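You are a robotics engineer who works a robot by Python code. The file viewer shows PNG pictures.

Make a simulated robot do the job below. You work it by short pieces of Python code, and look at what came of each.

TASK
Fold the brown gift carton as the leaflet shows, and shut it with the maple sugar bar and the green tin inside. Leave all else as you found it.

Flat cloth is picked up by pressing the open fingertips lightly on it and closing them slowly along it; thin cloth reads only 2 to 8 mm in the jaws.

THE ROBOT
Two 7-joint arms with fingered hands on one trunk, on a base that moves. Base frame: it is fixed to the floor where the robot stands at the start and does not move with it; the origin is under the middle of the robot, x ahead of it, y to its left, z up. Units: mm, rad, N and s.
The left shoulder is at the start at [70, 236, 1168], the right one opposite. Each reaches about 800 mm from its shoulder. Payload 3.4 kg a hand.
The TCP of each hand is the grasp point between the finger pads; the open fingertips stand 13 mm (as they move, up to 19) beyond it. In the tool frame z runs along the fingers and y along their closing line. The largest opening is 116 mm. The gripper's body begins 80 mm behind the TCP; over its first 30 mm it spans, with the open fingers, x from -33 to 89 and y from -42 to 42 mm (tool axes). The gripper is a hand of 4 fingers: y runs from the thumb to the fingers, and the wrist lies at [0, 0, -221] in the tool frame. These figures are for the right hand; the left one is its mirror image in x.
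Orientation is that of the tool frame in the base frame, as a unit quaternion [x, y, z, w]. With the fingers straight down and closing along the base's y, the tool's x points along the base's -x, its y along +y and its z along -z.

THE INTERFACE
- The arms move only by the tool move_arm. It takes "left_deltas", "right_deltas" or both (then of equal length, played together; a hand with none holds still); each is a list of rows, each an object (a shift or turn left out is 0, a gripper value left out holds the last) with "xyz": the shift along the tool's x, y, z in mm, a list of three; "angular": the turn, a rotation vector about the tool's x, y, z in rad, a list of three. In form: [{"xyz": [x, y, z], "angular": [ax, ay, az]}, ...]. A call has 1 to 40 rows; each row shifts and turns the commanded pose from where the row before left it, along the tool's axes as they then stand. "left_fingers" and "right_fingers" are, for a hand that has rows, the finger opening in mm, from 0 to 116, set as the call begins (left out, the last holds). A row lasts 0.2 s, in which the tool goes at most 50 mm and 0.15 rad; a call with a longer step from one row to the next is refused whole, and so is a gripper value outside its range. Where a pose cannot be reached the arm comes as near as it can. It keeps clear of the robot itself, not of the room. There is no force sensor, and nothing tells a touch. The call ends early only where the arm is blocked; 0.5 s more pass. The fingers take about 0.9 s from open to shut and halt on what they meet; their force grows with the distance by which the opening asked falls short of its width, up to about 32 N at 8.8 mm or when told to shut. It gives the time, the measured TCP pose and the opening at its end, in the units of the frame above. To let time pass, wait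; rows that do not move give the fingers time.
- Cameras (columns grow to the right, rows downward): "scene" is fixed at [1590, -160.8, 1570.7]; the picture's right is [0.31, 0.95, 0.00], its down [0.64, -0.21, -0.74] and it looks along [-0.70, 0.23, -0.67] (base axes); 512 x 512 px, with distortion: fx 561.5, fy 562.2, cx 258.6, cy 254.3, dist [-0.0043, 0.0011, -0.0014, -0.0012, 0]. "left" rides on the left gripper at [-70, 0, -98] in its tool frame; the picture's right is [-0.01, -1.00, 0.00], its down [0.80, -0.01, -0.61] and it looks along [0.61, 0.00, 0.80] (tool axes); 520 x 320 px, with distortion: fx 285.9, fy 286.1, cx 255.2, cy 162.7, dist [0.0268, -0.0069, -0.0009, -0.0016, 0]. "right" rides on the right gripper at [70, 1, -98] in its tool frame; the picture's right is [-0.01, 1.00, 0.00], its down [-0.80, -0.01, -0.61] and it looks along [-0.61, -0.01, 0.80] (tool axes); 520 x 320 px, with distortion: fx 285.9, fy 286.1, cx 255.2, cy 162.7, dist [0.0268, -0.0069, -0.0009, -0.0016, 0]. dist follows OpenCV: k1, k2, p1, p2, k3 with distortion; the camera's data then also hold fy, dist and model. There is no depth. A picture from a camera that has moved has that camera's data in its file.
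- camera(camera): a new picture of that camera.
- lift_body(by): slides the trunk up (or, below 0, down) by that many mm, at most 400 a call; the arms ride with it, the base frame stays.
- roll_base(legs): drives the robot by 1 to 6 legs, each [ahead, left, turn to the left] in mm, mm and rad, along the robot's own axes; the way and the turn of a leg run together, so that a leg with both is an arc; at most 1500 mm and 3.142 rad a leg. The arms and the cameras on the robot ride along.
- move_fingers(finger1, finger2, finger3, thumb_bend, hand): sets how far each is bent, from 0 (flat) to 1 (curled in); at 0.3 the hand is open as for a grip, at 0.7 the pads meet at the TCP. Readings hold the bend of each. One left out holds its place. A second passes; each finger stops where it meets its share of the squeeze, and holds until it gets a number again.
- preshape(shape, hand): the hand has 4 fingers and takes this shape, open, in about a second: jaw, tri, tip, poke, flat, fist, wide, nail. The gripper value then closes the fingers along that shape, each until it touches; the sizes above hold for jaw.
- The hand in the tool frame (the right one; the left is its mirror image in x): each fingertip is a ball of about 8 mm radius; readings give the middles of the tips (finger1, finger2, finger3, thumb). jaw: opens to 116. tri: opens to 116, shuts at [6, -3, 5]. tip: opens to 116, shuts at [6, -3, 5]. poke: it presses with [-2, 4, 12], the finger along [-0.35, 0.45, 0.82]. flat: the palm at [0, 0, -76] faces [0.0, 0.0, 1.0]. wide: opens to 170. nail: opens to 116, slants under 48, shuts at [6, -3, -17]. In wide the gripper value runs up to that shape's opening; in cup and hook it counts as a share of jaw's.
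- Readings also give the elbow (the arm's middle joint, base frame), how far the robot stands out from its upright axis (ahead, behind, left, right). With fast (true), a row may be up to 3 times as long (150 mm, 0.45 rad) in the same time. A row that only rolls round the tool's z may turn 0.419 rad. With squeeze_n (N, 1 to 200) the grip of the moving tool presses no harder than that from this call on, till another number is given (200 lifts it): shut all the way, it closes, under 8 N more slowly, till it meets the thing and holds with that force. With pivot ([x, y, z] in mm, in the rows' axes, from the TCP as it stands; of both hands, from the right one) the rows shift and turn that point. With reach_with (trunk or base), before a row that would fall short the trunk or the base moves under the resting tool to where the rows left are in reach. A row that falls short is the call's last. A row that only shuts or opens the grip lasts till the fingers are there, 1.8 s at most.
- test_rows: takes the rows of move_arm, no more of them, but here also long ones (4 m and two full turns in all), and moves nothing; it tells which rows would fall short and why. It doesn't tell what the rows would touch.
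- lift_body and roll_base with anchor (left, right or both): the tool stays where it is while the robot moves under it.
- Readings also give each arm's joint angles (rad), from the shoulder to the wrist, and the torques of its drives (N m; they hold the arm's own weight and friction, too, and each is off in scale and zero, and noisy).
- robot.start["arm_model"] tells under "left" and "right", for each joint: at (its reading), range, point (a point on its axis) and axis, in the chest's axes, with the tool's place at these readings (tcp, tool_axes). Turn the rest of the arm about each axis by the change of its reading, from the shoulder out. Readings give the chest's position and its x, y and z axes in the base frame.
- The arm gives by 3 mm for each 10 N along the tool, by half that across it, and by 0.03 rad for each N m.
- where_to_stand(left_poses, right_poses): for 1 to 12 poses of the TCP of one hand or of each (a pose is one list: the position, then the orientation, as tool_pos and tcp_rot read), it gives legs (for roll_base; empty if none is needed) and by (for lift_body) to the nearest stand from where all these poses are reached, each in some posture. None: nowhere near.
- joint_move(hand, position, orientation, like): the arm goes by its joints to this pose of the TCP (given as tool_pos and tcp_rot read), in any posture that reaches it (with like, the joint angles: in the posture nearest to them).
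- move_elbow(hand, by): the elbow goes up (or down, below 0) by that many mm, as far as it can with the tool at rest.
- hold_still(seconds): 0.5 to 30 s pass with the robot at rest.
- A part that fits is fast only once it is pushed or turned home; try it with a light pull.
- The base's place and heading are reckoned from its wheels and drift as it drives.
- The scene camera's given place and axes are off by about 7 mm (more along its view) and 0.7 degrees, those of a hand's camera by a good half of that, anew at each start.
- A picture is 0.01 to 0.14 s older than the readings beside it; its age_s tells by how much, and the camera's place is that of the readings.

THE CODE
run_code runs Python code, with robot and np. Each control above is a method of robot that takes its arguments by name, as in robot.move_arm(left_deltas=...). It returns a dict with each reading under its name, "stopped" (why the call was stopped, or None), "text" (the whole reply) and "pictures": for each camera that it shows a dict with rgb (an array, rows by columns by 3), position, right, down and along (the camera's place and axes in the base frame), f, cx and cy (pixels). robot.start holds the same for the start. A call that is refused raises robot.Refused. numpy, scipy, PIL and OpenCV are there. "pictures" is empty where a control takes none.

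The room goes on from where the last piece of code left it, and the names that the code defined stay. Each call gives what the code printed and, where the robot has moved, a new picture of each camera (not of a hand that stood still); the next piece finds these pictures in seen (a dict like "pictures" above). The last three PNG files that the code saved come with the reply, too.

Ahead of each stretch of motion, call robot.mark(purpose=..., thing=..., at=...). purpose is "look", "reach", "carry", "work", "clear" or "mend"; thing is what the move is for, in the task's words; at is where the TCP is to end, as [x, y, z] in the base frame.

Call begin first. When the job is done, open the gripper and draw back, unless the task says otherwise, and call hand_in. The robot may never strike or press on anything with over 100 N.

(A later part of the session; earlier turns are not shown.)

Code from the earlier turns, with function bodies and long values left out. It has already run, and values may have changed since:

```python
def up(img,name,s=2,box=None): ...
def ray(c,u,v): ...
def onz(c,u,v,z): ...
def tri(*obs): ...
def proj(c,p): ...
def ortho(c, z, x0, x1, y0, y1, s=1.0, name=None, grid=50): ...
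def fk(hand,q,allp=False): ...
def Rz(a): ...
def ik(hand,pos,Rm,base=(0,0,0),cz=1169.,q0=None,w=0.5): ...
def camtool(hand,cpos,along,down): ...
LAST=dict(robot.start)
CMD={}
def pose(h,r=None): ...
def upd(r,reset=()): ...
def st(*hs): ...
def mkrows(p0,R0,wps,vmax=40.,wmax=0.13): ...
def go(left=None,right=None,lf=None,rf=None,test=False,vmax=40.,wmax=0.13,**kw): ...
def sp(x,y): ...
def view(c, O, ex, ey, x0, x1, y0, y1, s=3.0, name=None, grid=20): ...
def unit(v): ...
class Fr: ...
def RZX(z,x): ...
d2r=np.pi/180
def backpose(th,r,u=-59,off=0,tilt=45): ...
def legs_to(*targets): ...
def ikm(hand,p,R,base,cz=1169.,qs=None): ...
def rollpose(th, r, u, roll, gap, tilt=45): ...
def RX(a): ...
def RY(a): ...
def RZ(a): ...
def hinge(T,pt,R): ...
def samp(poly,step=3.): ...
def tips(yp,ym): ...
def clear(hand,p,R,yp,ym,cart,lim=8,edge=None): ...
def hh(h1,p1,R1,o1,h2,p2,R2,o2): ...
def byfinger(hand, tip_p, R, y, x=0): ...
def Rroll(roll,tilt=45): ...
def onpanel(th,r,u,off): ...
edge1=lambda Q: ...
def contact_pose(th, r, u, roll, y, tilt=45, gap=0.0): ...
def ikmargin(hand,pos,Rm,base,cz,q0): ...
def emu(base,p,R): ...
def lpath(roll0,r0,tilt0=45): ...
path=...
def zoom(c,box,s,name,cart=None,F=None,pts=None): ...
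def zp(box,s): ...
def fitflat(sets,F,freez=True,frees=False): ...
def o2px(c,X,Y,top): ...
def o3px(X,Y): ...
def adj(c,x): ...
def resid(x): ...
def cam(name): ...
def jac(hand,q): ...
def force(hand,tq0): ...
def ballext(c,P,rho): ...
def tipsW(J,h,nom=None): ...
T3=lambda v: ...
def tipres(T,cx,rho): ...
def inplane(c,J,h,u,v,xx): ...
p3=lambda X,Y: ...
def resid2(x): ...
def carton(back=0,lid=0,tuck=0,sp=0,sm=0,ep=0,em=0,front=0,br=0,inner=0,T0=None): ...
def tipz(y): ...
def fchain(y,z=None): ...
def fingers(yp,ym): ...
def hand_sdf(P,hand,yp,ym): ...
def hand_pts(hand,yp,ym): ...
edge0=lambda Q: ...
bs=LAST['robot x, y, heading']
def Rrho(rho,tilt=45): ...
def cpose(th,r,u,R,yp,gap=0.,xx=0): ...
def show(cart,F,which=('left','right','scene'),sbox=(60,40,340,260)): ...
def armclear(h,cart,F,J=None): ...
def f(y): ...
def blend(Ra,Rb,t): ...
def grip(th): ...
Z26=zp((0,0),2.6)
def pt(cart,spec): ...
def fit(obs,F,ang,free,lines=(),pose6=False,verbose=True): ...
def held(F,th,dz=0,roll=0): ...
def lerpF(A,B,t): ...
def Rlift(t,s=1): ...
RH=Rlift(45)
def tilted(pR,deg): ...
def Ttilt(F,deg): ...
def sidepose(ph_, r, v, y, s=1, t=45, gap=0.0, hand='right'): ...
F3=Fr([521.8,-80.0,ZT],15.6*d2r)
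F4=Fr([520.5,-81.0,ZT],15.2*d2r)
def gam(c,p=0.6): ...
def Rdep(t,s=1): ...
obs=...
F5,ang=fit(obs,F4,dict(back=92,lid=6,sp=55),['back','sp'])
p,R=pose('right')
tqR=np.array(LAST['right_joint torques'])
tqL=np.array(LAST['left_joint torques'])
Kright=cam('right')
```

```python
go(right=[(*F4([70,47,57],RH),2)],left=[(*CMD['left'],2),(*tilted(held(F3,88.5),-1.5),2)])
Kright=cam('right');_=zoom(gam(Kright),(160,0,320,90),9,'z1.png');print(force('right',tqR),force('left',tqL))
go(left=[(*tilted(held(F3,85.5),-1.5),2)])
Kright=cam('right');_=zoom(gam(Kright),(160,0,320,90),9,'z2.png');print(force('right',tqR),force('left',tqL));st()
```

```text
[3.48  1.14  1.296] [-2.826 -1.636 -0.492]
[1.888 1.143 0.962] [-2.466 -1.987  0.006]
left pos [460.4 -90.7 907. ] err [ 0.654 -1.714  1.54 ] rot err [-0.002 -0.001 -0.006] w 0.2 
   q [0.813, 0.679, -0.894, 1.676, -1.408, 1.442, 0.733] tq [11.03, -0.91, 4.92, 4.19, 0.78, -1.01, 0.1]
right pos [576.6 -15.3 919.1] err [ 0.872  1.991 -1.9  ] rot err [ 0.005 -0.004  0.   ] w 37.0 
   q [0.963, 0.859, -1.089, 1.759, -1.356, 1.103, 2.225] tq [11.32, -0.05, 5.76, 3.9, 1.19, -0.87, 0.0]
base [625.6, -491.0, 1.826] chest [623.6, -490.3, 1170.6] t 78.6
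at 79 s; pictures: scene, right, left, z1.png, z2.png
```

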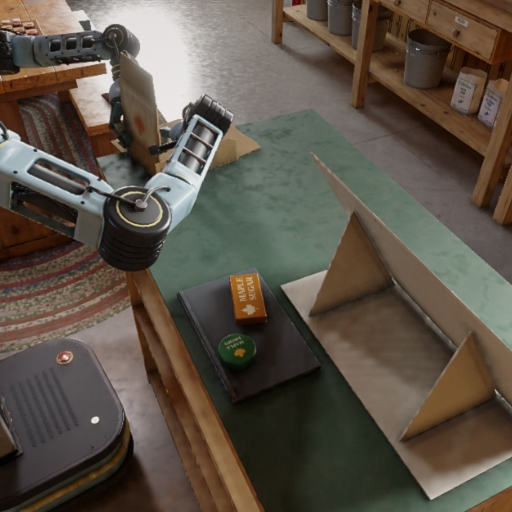

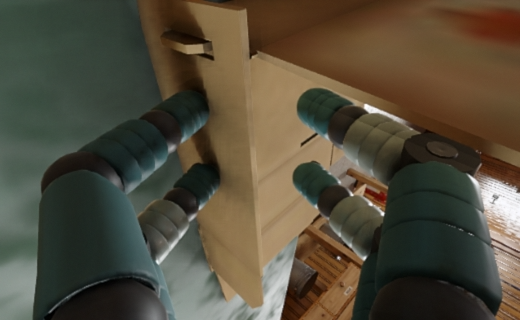

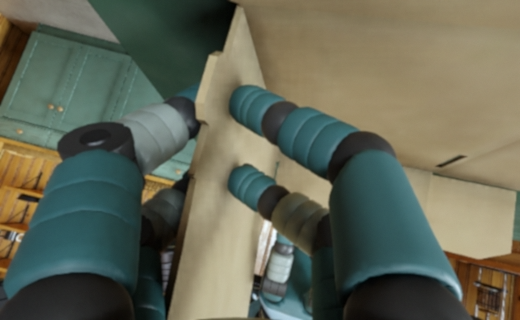

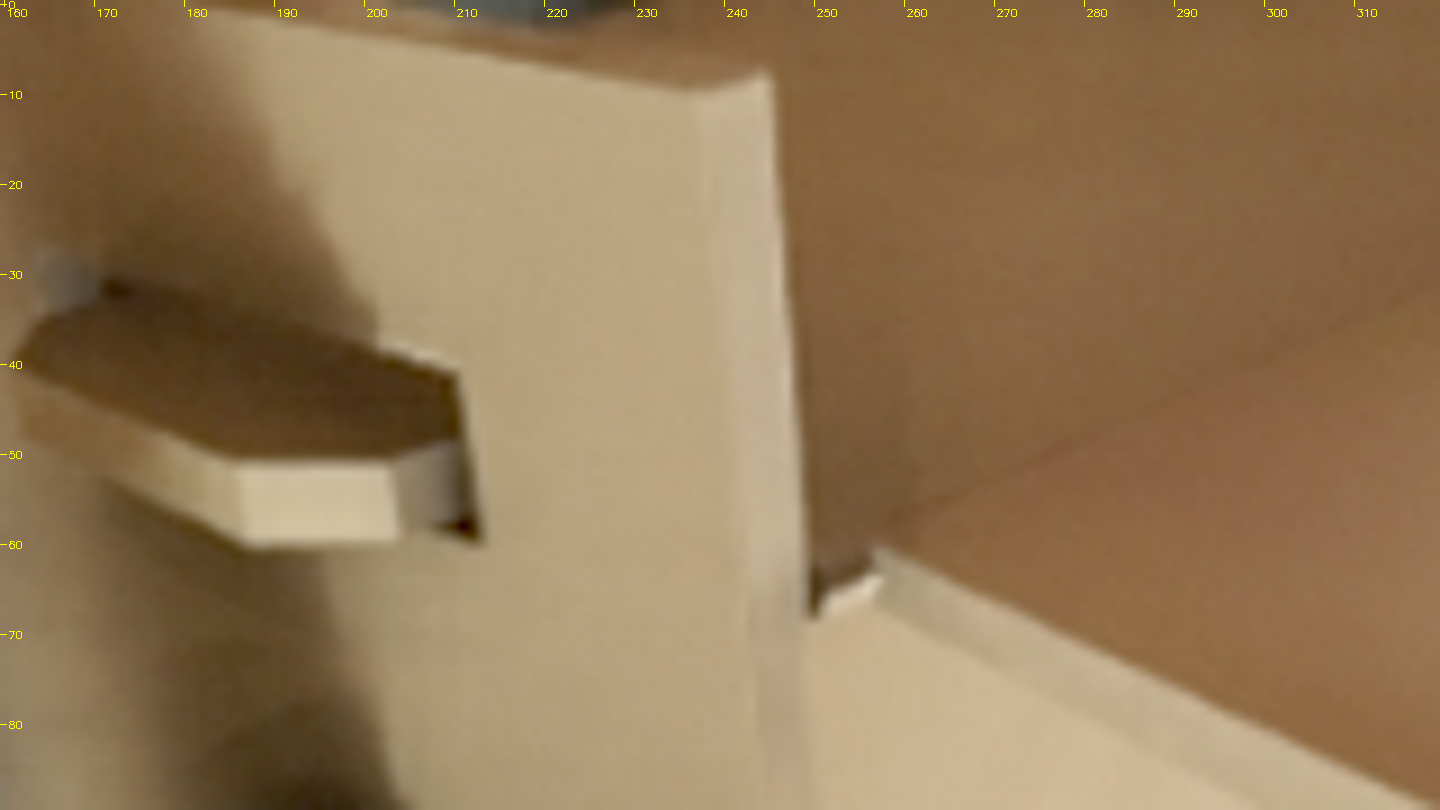

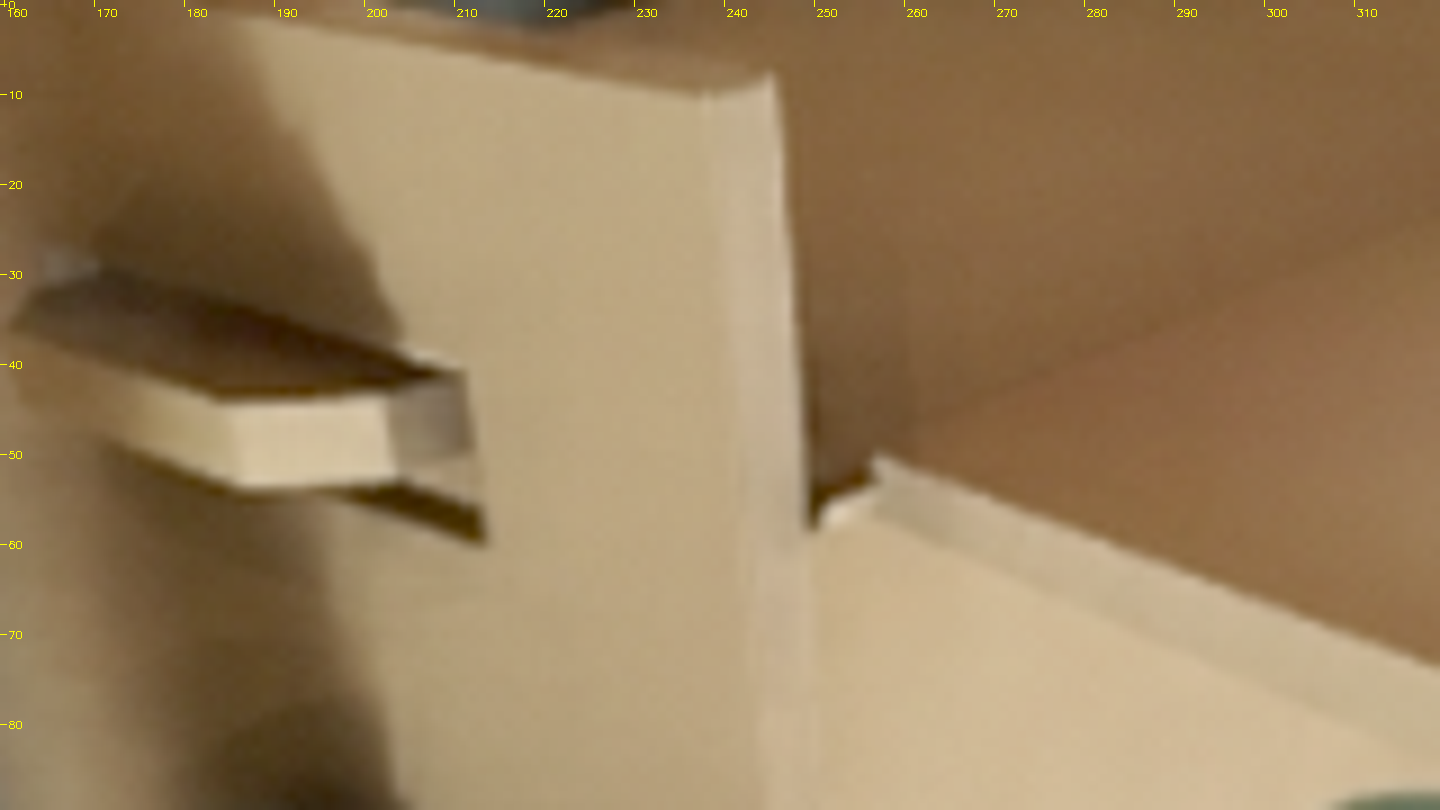

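```python
go(right=[(*F4([84,46,57],RH),3)]);st();print(force('right',tqR),force('left',tqL),LAST['left_fingertips'],LAST['right_fingertips'])
Kright=cam('right');_=zoom(gam(Kright),(160,0,320,90),9,'z2.png')
```

```text
left pos [461.4 -90.3 906.4] err [ 1.654 -1.314  0.94 ] rot err [ 0.003 -0.003 -0.003] w 0.2 
   q [0.813, 0.675, -0.895, 1.676, -1.41, 1.438, 0.731] tq [10.01, 1.61, 5.02, 3.79, 0.5, -0.32, 0.14]
right pos [588.5 -14.1 921.6] err [-1.001  0.485  0.6  ] rot err [ 0.003  0.001 -0.003] w 36.1 
   q [0.951, 0.892, -1.075, 1.766, -1.332, 1.108, 2.197] tq [11.26, 2.11, 5.96, 2.59, 0.7, -0.68, -0.07]
base [625.6, -491.0, 1.826] chest [623.6, -490.5, 1170.6] t 79.7
[-1.684 -0.657  1.156] [1.766 0.272 0.197] [[-18.9, 14.6, 7.5], [18.0, 17.2, 7.5], [19.5, 1.1, 0.0], [-17.9, 0.1, 3.3]] [[19.3, 22.7, 4.3], [-19.1, 23.2, 3.7], [-18.8, -27.0, 5.3], [18.0, -27.0, 3.9]]
at 80 s; pictures: scene, right, z2.png
```

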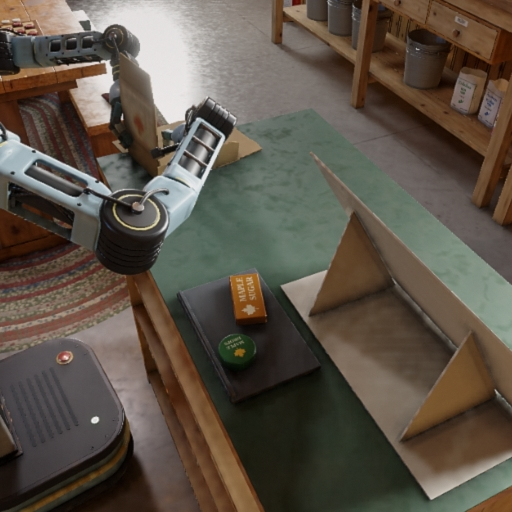

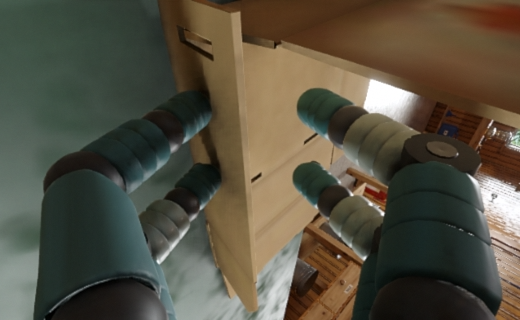

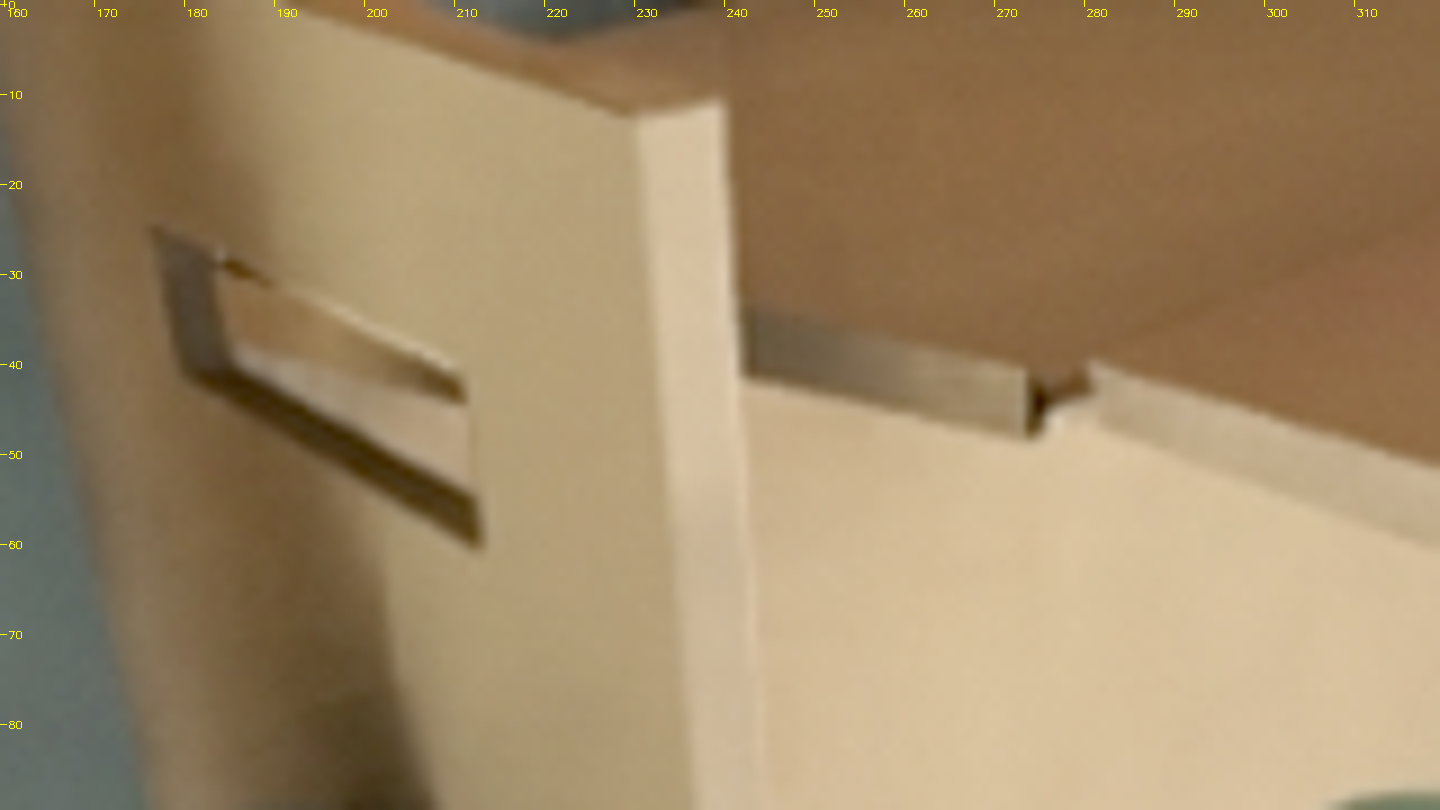

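```python
go(right=[(*F4([104,46,46],RH),3)],left=[(*tilted(held(F3,89),-1.5),3)]);st();print([F5.inv(t) for t in tipsW(LAST,'right')])
Kright=cam('right');_=zoom(Kright,(0,0,520,320),2.6,'z2.png',carton(back=90,lid=6,sp=57),F5)
```

```text
left pos [460.9 -89.2 906.3] err [ 1.875 -2.739  1.411] rot err [ 0.003 -0.005 -0.005] w 0.1 
   q [0.829, 0.646, -0.901, 1.611, -1.377, 1.477, 0.735] tq [11.35, 1.01, 5.14, 3.78, 0.6, -0.13, 0.19]
right pos [609.7  -8.6 909. ] err [ 0.899  0.742 -1.   ] rot err [ 0.001  0.002 -0.003] w 43.0 
   q [0.916, 0.935, -1.063, 1.751, -1.299, 1.11, 2.124] tq [10.45, 3.22, 5.5, 2.29, 0.44, -0.41, -0.07]
base [625.6, -491.0, 1.826] chest [623.7, -490.4, 1170.6] t 80.9
[array([82.662, 26.061, 62.203]), array([84.607, 63.925, 61.969]), array([124.428,  64.176,  20.741]), array([124.373,  25.463,  22.03 ])]
at 81 s; pictures: scene, right, left, z2.png
```

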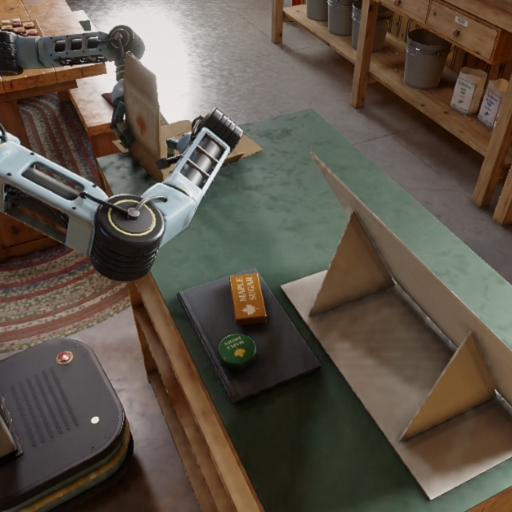

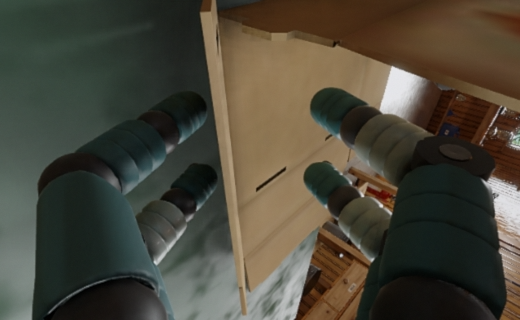

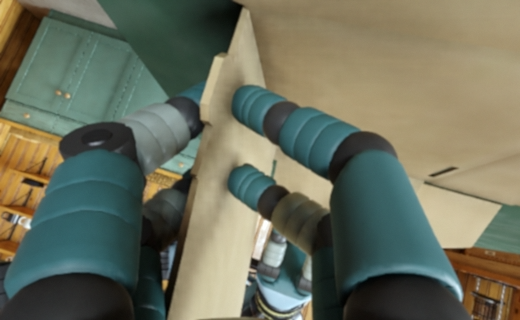

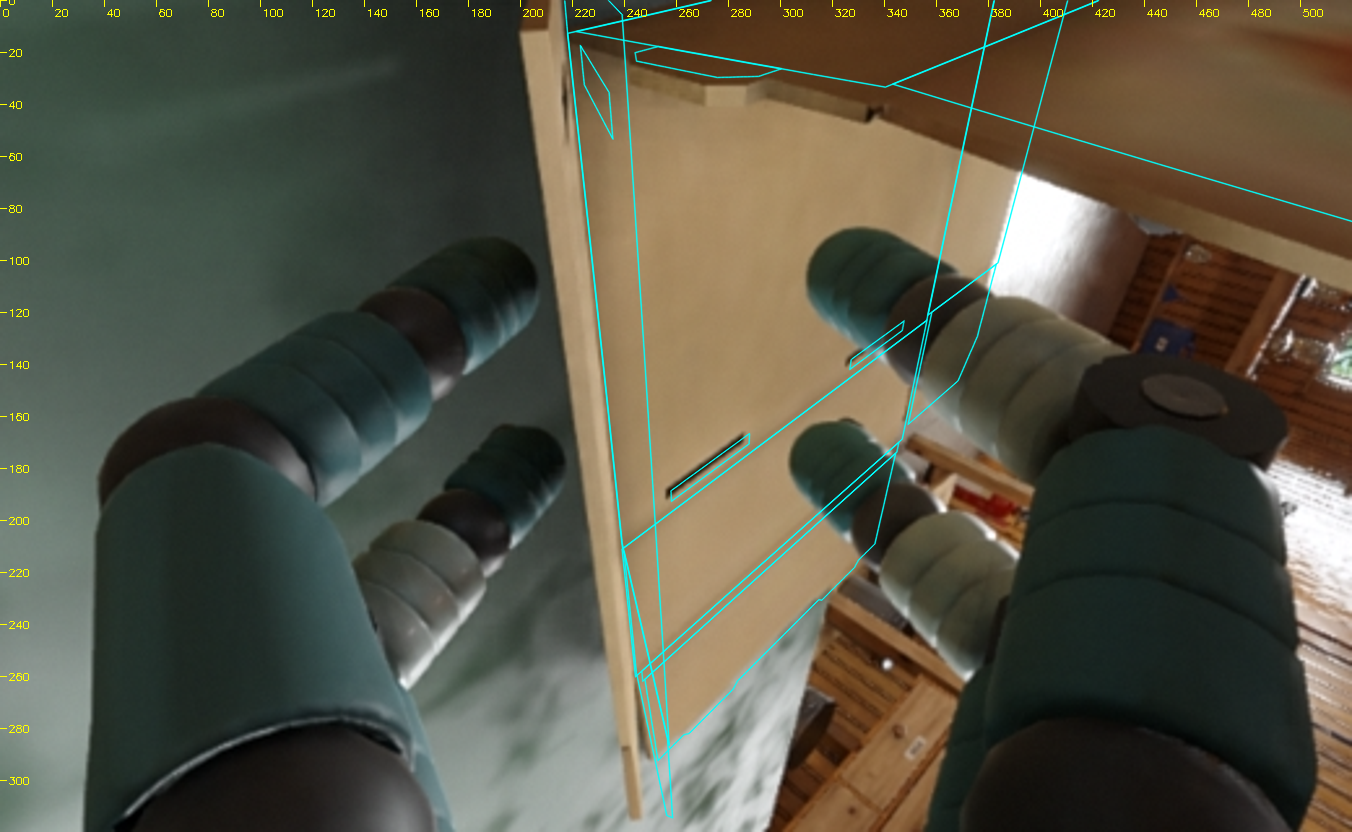

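```python
def wall_angle(c,uvs,F,s=1):
    # angle of a side wall from pixels on its top edge's inner side
    out=[]
    for uv in uvs:
        o,d=ray(c,*uv);o=F.inv(o);d=d@F.R;o=np.array([o[0]-s*85.8,o[2]+1.25]);d=d[[0,2]]
        t=np.roots([d@d,2*o@d,o@o-62.2**2]).real.min();q=o+t*d;out.append(np.degrees(np.arctan2(q[1],s*q[0])))
    return np.round(out,1)
print(wall_angle(Kright,[Z26(547,30),Z26(632,746)],F5))
go(right=[(*F4([88,47,55],RH),2),(*F4([73,47,57],RH),2)]);Kright=cam('right');_=zoom(gam(Kright),(160,0,320,90),9,'z1.png')
upd(robot.hold_still(seconds=30));print(LAST['t'])
go(right=[(*F4([104,46,46],RH),3)]);print(LAST['right_width'])
Kright=cam('right');_=zoom(Kright,(0,0,520,320),2.6,'z2.png',carton(back=90,lid=6,sp=48),F5)
```

```text
[50.6 50.3]
112.3
44.3
at 113 s; pictures: scene, z1.png, z2.png
```

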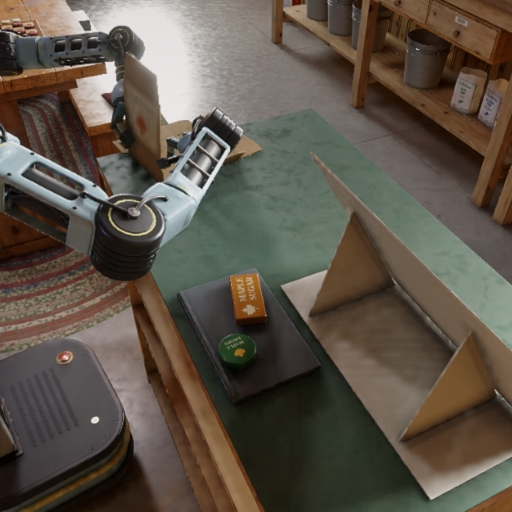

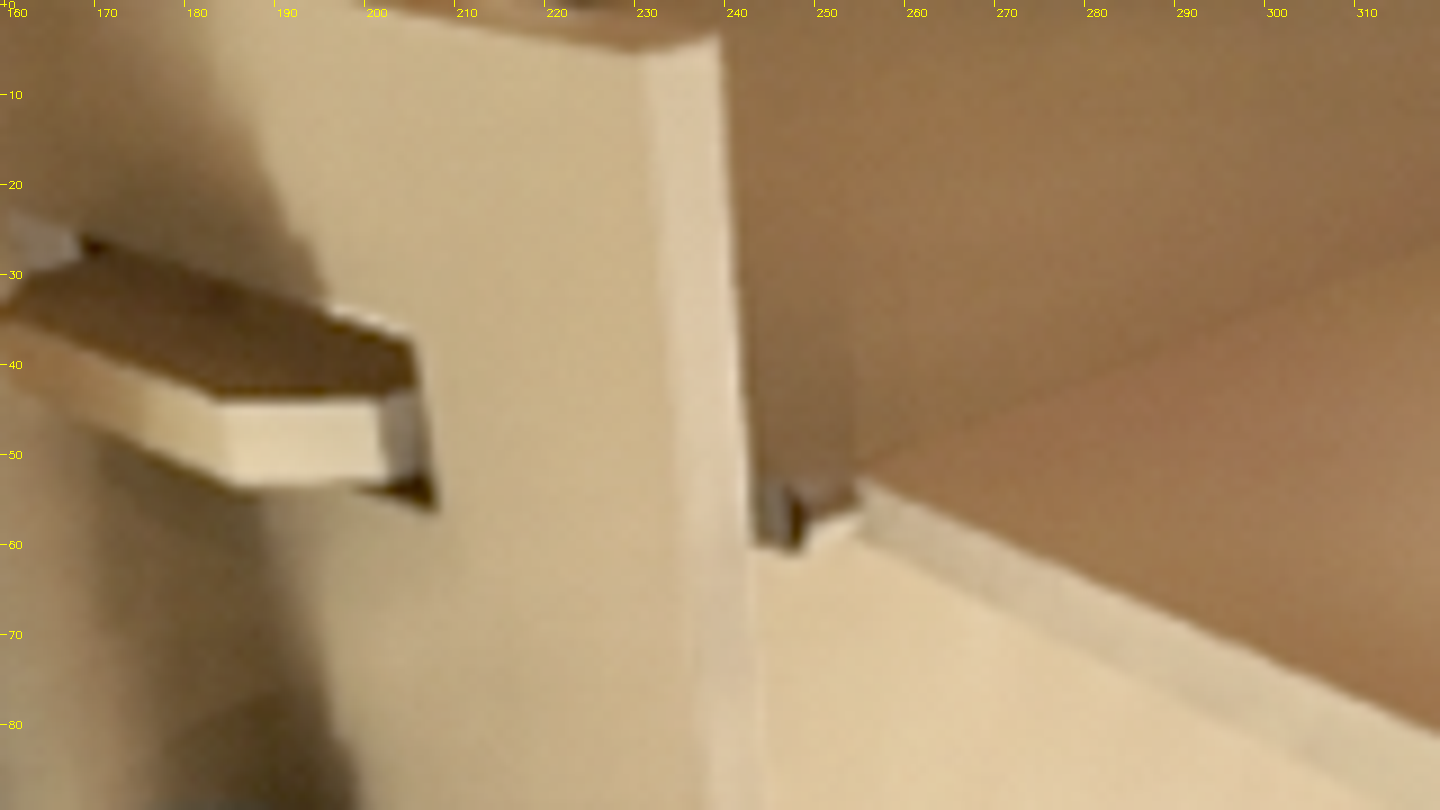

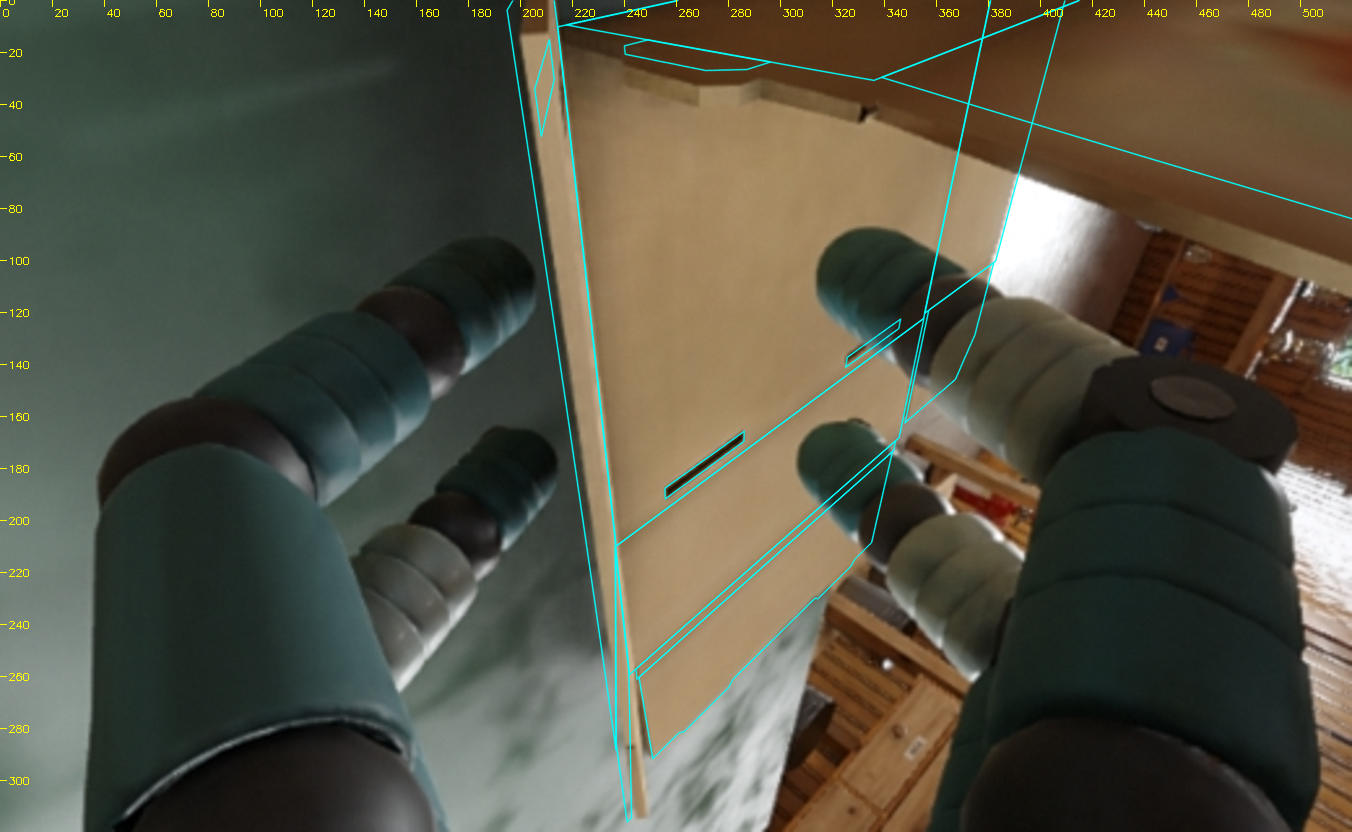

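```python
print(wall_angle(Kright,[Z26(549,33),Z26(638,746)],F5));print(LAST['right_fingertips'],[F5.inv(t) for t in tipsW(LAST,'right')])
_=zoom(gam(Kright),(190,0,350,70),9,'z1.png')
```

```text
[52.3 53.3]
[[19.5, 29.2, 4.9], [-18.8, 29.9, 4.4], [-19.6, -30.6, 4.6], [19.4, -29.6, 3.8]] [array([82.286, 26.849, 63.545]), array([83.073, 65.138, 64.511]), array([125.682,  65.038,  21.553]), array([124.597,  26.049,  22.706])]
at 113 s; pictures: z1.png
```

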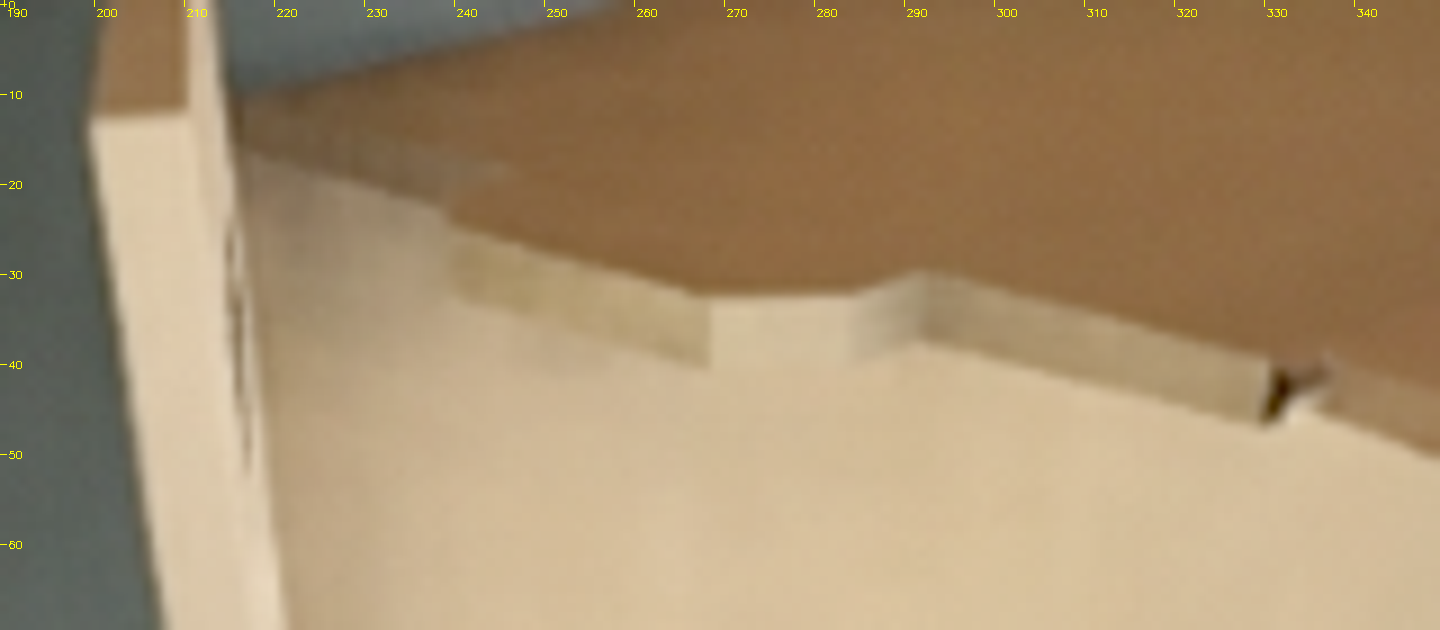

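```python
def wallframe(ph_,s=1):
    a=ph_*d2r;return np.array([s*np.cos(a),0,np.sin(a)]),np.array([-s*np.sin(a),0,np.cos(a)])
def earpose(al,ph_,R,hand,s=1,rho=40,rr=44,y=5,gap=1.3):
    rh,nh=wallframe(ph_,s);a=al*d2r;vh=np.array([0,1.,0]);e=np.cos(a)*vh+np.sin(a)*nh;out=np.sin(a)*vh-np.cos(a)*nh
    c=carton(sp=ph_,sm=ph_,ep=al,em=al);P=samp(c['earp' if s>0 else 'earm'])
    xr=19*np.sign(-R[1,0])
    for off in np.arange(60,0,-0.5):
        p=np.array([s*85.8,131,0])+rr*rh+rho*e+off*out-R@np.array([xr,0,4.]);d=hand_sdf((P-p)@R,hand,y,y)
        if min(v.min() for k,v in d.items())<gap: break
    return p,R,off
RE=Rdep(55);EP=[]
for al,ph_,rho in[(0,53,34),(25,60,38),(50,62,40),(75,56,40),(100,50,40),(125,45,40),(145,42,40),(160,40,40)]:
    p,R,off=earpose(al,ph_,RE,'right',rho=rho);EP.append((p,R));print(al,off,p,clear('right',p,R,5,5,carton(back=91,lid=7,sp=ph_,ep=al),8),ikm('right',*F5(p,R),bs)[0][3].round(2))
pc=F5.inv(CMD['right'][0]);print(pc)
```

```text
0 32.0 [140.131 184.     19.158] ['f+a/earp 1.0', 'f-a/table 5.7', 'f-b/table 5.7'] 0.79
25 24.0 [115.024 194.583  38.536] ['f+a/earp 1.2'] 0.71
50 18.0 [ 91.912 189.5    51.08 ] ['f+a/earp 1.3'] 0.8
75 13.0 [ 83.457 172.91   59.478] ['f+a/earp 1.0', 'f-a/earp 6.3'] 0.98
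100 13.0 [ 84.471 155.857  63.754] ['f+a/earp 5.9', 'f-a/earp 1.3'] 1.12
125 18.0 [ 88.737 141.802  64.859] ['f-a/earp 1.0'] 1.23
145 20.5 [ 94.204 128.992  62.248] ['f-a/earp 1.0'] 1.31
160 21.5 [100.02  119.766  57.516] ['f-a/earp 1.2'] 1.37
[106.154  44.514  46.   ]
at 113 s; pictures: none, as the robot has not moved
```

```python
import inspect, time
st()
print([k for k in LAST.keys()])
```

```text
left pos [461.9 -88.9 905.1] err [ 2.875 -2.439  0.211] rot err [ 0.003 -0.005 -0.005] w 0.1 
   q [0.829, 0.646, -0.901, 1.611, -1.379, 1.475, 0.737] tq [10.96, 1.03, 5.01, 3.72, 0.49, -0.16, 0.18]
right pos [609.1  -7.9 910.4] err [0.299 1.442 0.4  ] rot err [ 0.003  0.002 -0.002] w 44.3 
   q [0.918, 0.93, -1.061, 1.744, -1.299, 1.114, 2.124] tq [11.66, 3.11, 5.7, 1.74, 0.45, -0.23, -0.08]
base [625.6, -491.0, 1.826] chest [623.7, -490.5, 1170.6] t 113.5
['stopped', 'text', 't', 'left_tool_pos', 'left_tcp_rot', 'left_width', 'left_shape', 'left_bend', 'left_fingertips', 'left_joint angles', 'left_joint torques', 'left_elbow', 'right_tool_pos', 'right_tcp_rot', 'right_width', 'right_shape', 'right_bend', 'right_fingertips', 'right_joint angles', 'right_joint torques', 'right_elbow', 'trunk travel left (down, up)', 'robot x, y, heading', 'stands out', 'chest position', 'chest axes', 'pictures', 'arm_model', "right joints allow a turn about the tool's z of", 'cut short', "left joints allow a turn about the tool's z of"]
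at 113 s; pictures: none, as the robot has not moved
```

```python
show(carton(back=90,lid=7,sp=52),F5)
```

```text
at 113 s; pictures: zleft.png, zright.png, zscene.png
```

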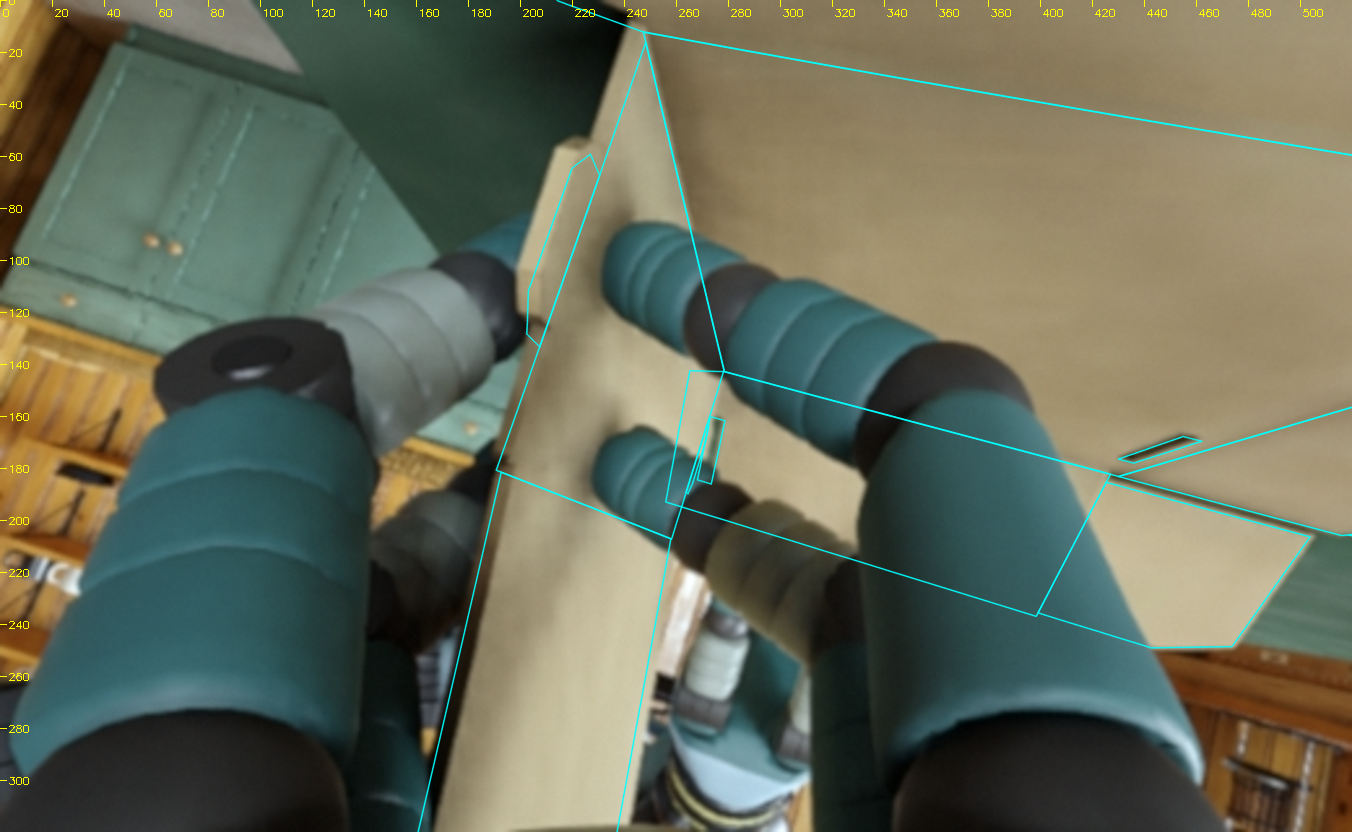

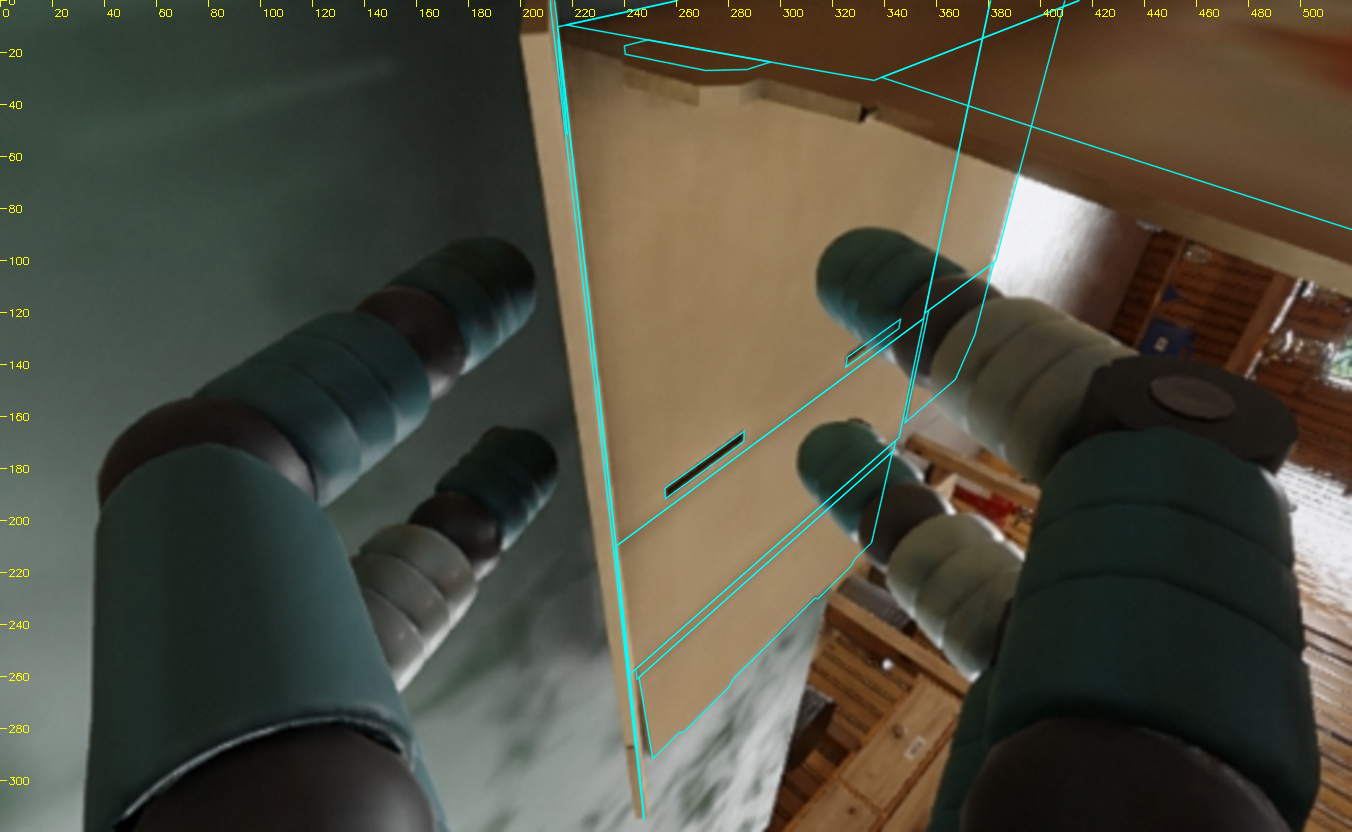

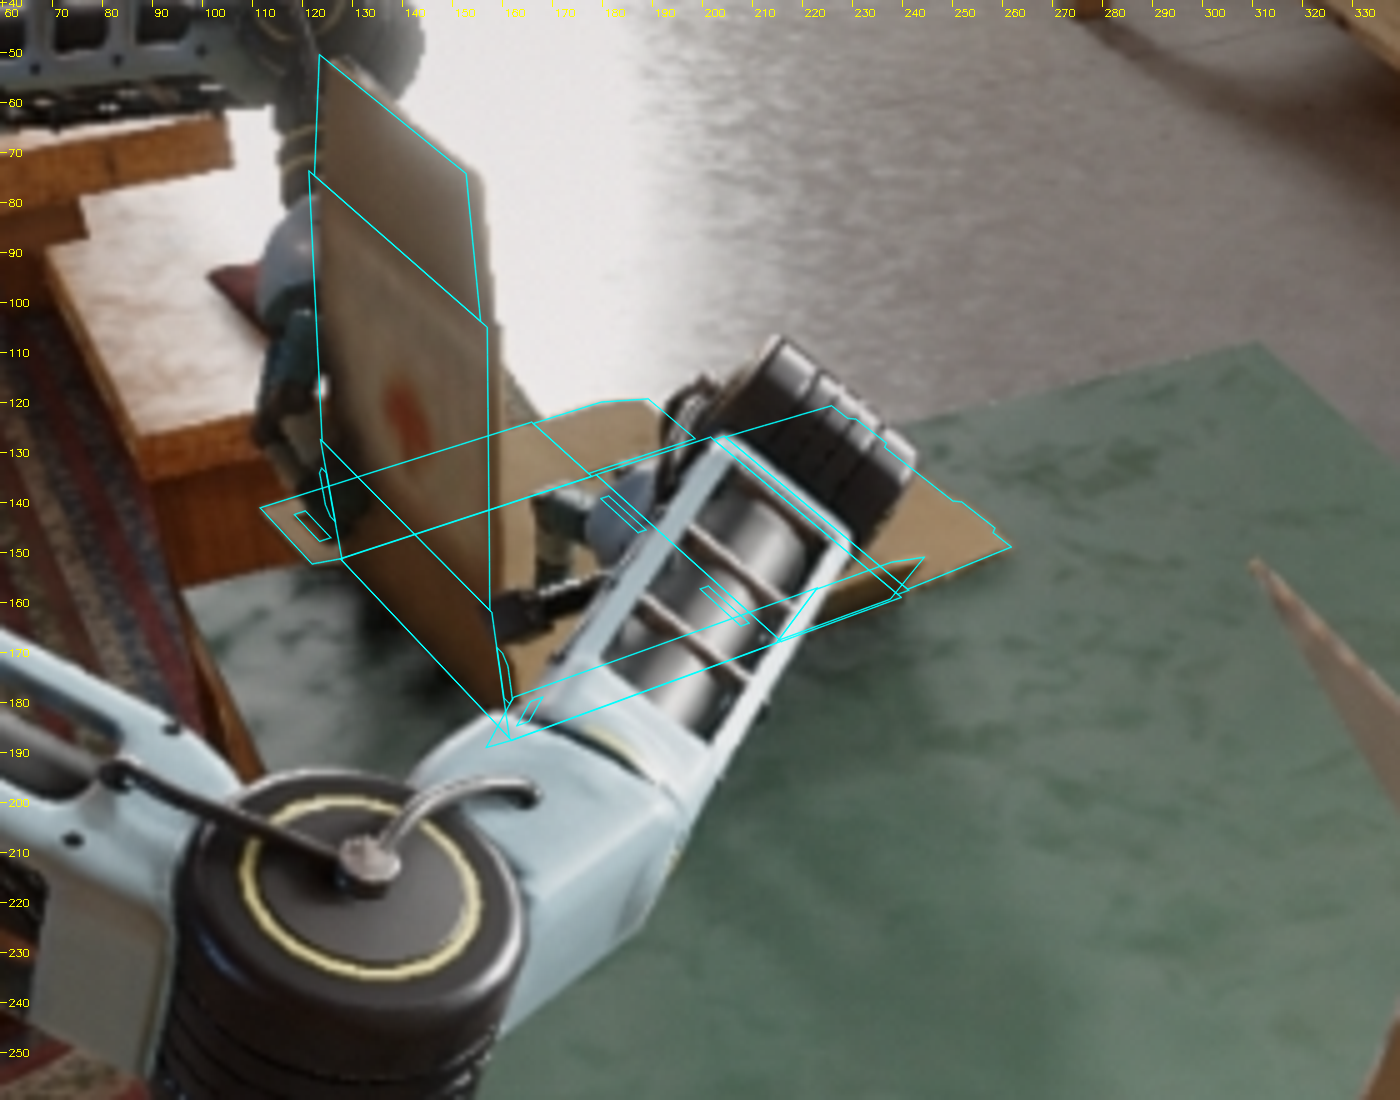

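```python
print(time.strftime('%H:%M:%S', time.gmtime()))
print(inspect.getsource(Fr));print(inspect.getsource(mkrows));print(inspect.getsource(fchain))
RE=Rdep(55);EP=[]
for al,ph in [(0,52),(20,60),(45,63),(70,58),(90,52),(110,46),(125,42),(138,40)]:
    p,R,off=earpose(al,ph,RE,'right');EP.append(p)
    print(al,ph,p.round(1),off,clear('right',p,R,5,5,carton(back=90,lid=7,sp=ph,ep=al),6))
c0=carton(back=90,lid=7,sp=52)
path=[np.array(q,float) for q in[(106,44.5,46),(133,55,73),(158,120,48),(153,175,22)]]+[EP[0]]
for a,b in zip(path[1:-1],path[2:]):
    for t in np.linspace(0,1,5):
        q=a+t*(b-a);print(q.round(0),clear('right',q,RE,5,5,c0,6), clear('right',q,RE,25,25,c0,4))
```

```text
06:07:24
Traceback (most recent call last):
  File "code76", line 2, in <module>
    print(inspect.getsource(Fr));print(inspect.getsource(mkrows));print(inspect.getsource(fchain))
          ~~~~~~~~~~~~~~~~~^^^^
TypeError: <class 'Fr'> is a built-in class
at 113 s; pictures: none, as the robot has not moved
```

```python
RE=Rdep(55);EP=[]
for al,ph in [(0,52),(20,60),(45,63),(70,58),(90,52),(110,46),(125,42),(138,40)]:
    p,R,off=earpose(al,ph,RE,'right');EP.append(p)
    print(al,ph,p.round(1),off,clear('right',p,R,5,5,carton(back=90,lid=7,sp=ph,ep=al),6))
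c0=carton(back=90,lid=7,sp=52)
path=[np.array(q,float) for q in[(106,44.5,46),(133,55,73),(158,120,48),(153,175,22)]]+[EP[0]]
for a,b in zip(path[1:-1],path[2:]):
    for t in np.linspace(0,1,5):
        q=a+t*(b-a);print(q.round(0),clear('right',q,RE,5,5,c0,6), clear('right',q,RE,25,25,c0,4))
```

```text
0 52 [141.2 190.   17.6] 33.0 ['f+a/earp 1.3', 'f-a/table 4.2', 'f-b/table 4.2']
20 60 [118.2 196.   36.7] 24.5 ['f+a/earp 1.3']
45 63 [ 94.5 191.4  49.4] 18.5 ['f+a/earp 1.0']
70 58 [ 83.6 176.8  58. ] 14.0 ['f+a/earp 1.0']
90 52 [ 83.7 160.   62.6] 10.0 ['f+a/earp 1.4', 'f-a/earp 1.0']
110 46 [ 87.9 150.4  64.6] 15.0 ['f-a/earp 1.2']
125 42 [ 92.3 141.   64.3] 17.0 ['f-a/earp 0.8']
138 40 [ 95.5 133.   62.9] 19.0 ['f-a/earp 1.2']
[133.  55.  73.] [] []
[139.  71.  67.] [] []
[146.  88.  60.] [] []
[152. 104.  54.] [] []
[158. 120.  48.] [] []
[158. 120.  48.] [] []
[157. 134.  42.] [] ['f+a/sidep 1.7', 'f+b/earp 3.1']
[156. 148.  35.] [] ['f+a/sidep 0.4', 'f+a/earp 1.7', 'f+b/earp 1.3']
[154. 161.  28.] [] ['f+a/earp 0.8', 'f+b/earp 3.3', 'f-a/table 3.6', 'f-b/table 3.6']
[153. 175.  22.] [] ['f+a/earp 0.3', 'f-a/table -2.9', 'f-b/table -2.9']
[153. 175.  22.] [] ['f+a/earp 0.3', 'f-a/table -2.9', 'f-b/table -2.9']
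[150. 179.  21.] [] ['f+a/earp -2.6', 'f-a/table -4.0', 'f-b/table -4.0']
[147. 182.  20.] [] ['f+a/earp -5.3', 'f-a/table -5.1', 'f-b/table -5.1']
[144. 186.  19.] ['f+a/earp 4.1', 'f-a/table 5.3', 'f-b/table 5.3'] ['f+a/earp -8.2', 'f-a/table -6.2', 'f-b/table -6.2']
[141. 190.  18.] ['f+a/earp 1.3', 'f-a/table 4.2', 'f-b/table 4.2'] ['f+a/earp -7.8', 'f-a/table -7.3', 'f-b/table -7.3']
at 113 s; pictures: none, as the robot has not moved
```

```python
robot.mark(purpose='reach',thing='right ear of the carton',at=[float(x) for x in F5.p(EP[0])])
go(right=[F5((134,58,75),RE,1)])
go(right=[F5((160,115,55),RE,2),F5((156,175,26),RE,2),F5(EP[0]+[2,0,1.5],RE,1)],rf=0)
print(LAST['right_width'],LAST['right_fingertips'])
robot.mark(purpose='work',thing='right ear of the carton',at=[float(x) for x in F5.p(EP[-1])])
go(right=[F5(p,RE,1) for p in EP[1:]])
st('right')
show(carton(back=90,lid=7,sp=42,ep=135),F5,('right','left','scene'))
```

```text
Traceback (most recent call last):
  File "code78", line 2, in <module>
    go(right=[F5((134,58,75),RE,1)])
              ~~^^^^^^^^^^^^^^^^^^
TypeError: Fr.__call__() takes 3 positional arguments but 4 were given
at 113 s; pictures: none, as the robot has not moved
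```

```python
def W(F,p,R,n=None):
    a,b=F(np.array(p,float),R);return (a,b,n)
robot.mark(purpose='reach',thing='right ear of the carton',at=[float(x) for x in F5.p(EP[0])])
go(right=[W(F5,(134,58,75),RE,2)])
go(right=[W(F5,(160,115,55),RE,2),W(F5,(156,175,26),RE,2),W(F5,EP[0]+[2,0,1.5],RE,1)],rf=0)
print(LAST['right_width'],LAST['right_fingertips'])
robot.mark(purpose='work',thing='right ear of the carton',at=[float(x) for x in F5.p(EP[-1])])
go(right=[W(F5,p,RE,1) for p in EP[1:]])
st('right')
show(carton(back=90,lid=7,sp=42,ep=135),F5,('right','left','scene'))
```

```text
11.1 [[19.9, 10.3, 4.0], [-19.4, 16.0, 3.5], [-19.4, -15.5, 3.9], [18.7, -12.6, 4.9]]
right pos [574.   74.9 926.7] err [ 0.462  2.406 -0.179] rot err [0.001 0.003 0.004] w 0.0 
   q [1.182, 0.593, -1.136, 1.274, -1.414, 1.342, 2.091] tq [14.45, 0.93, 5.19, 2.48, 0.71, -0.04, -0.04]
base [625.6, -491.0, 1.826] chest [623.3, -490.1, 1170.6] t 118.2
at 118 s; pictures: scene, right, zright.png, zleft.png, zscene.png
```

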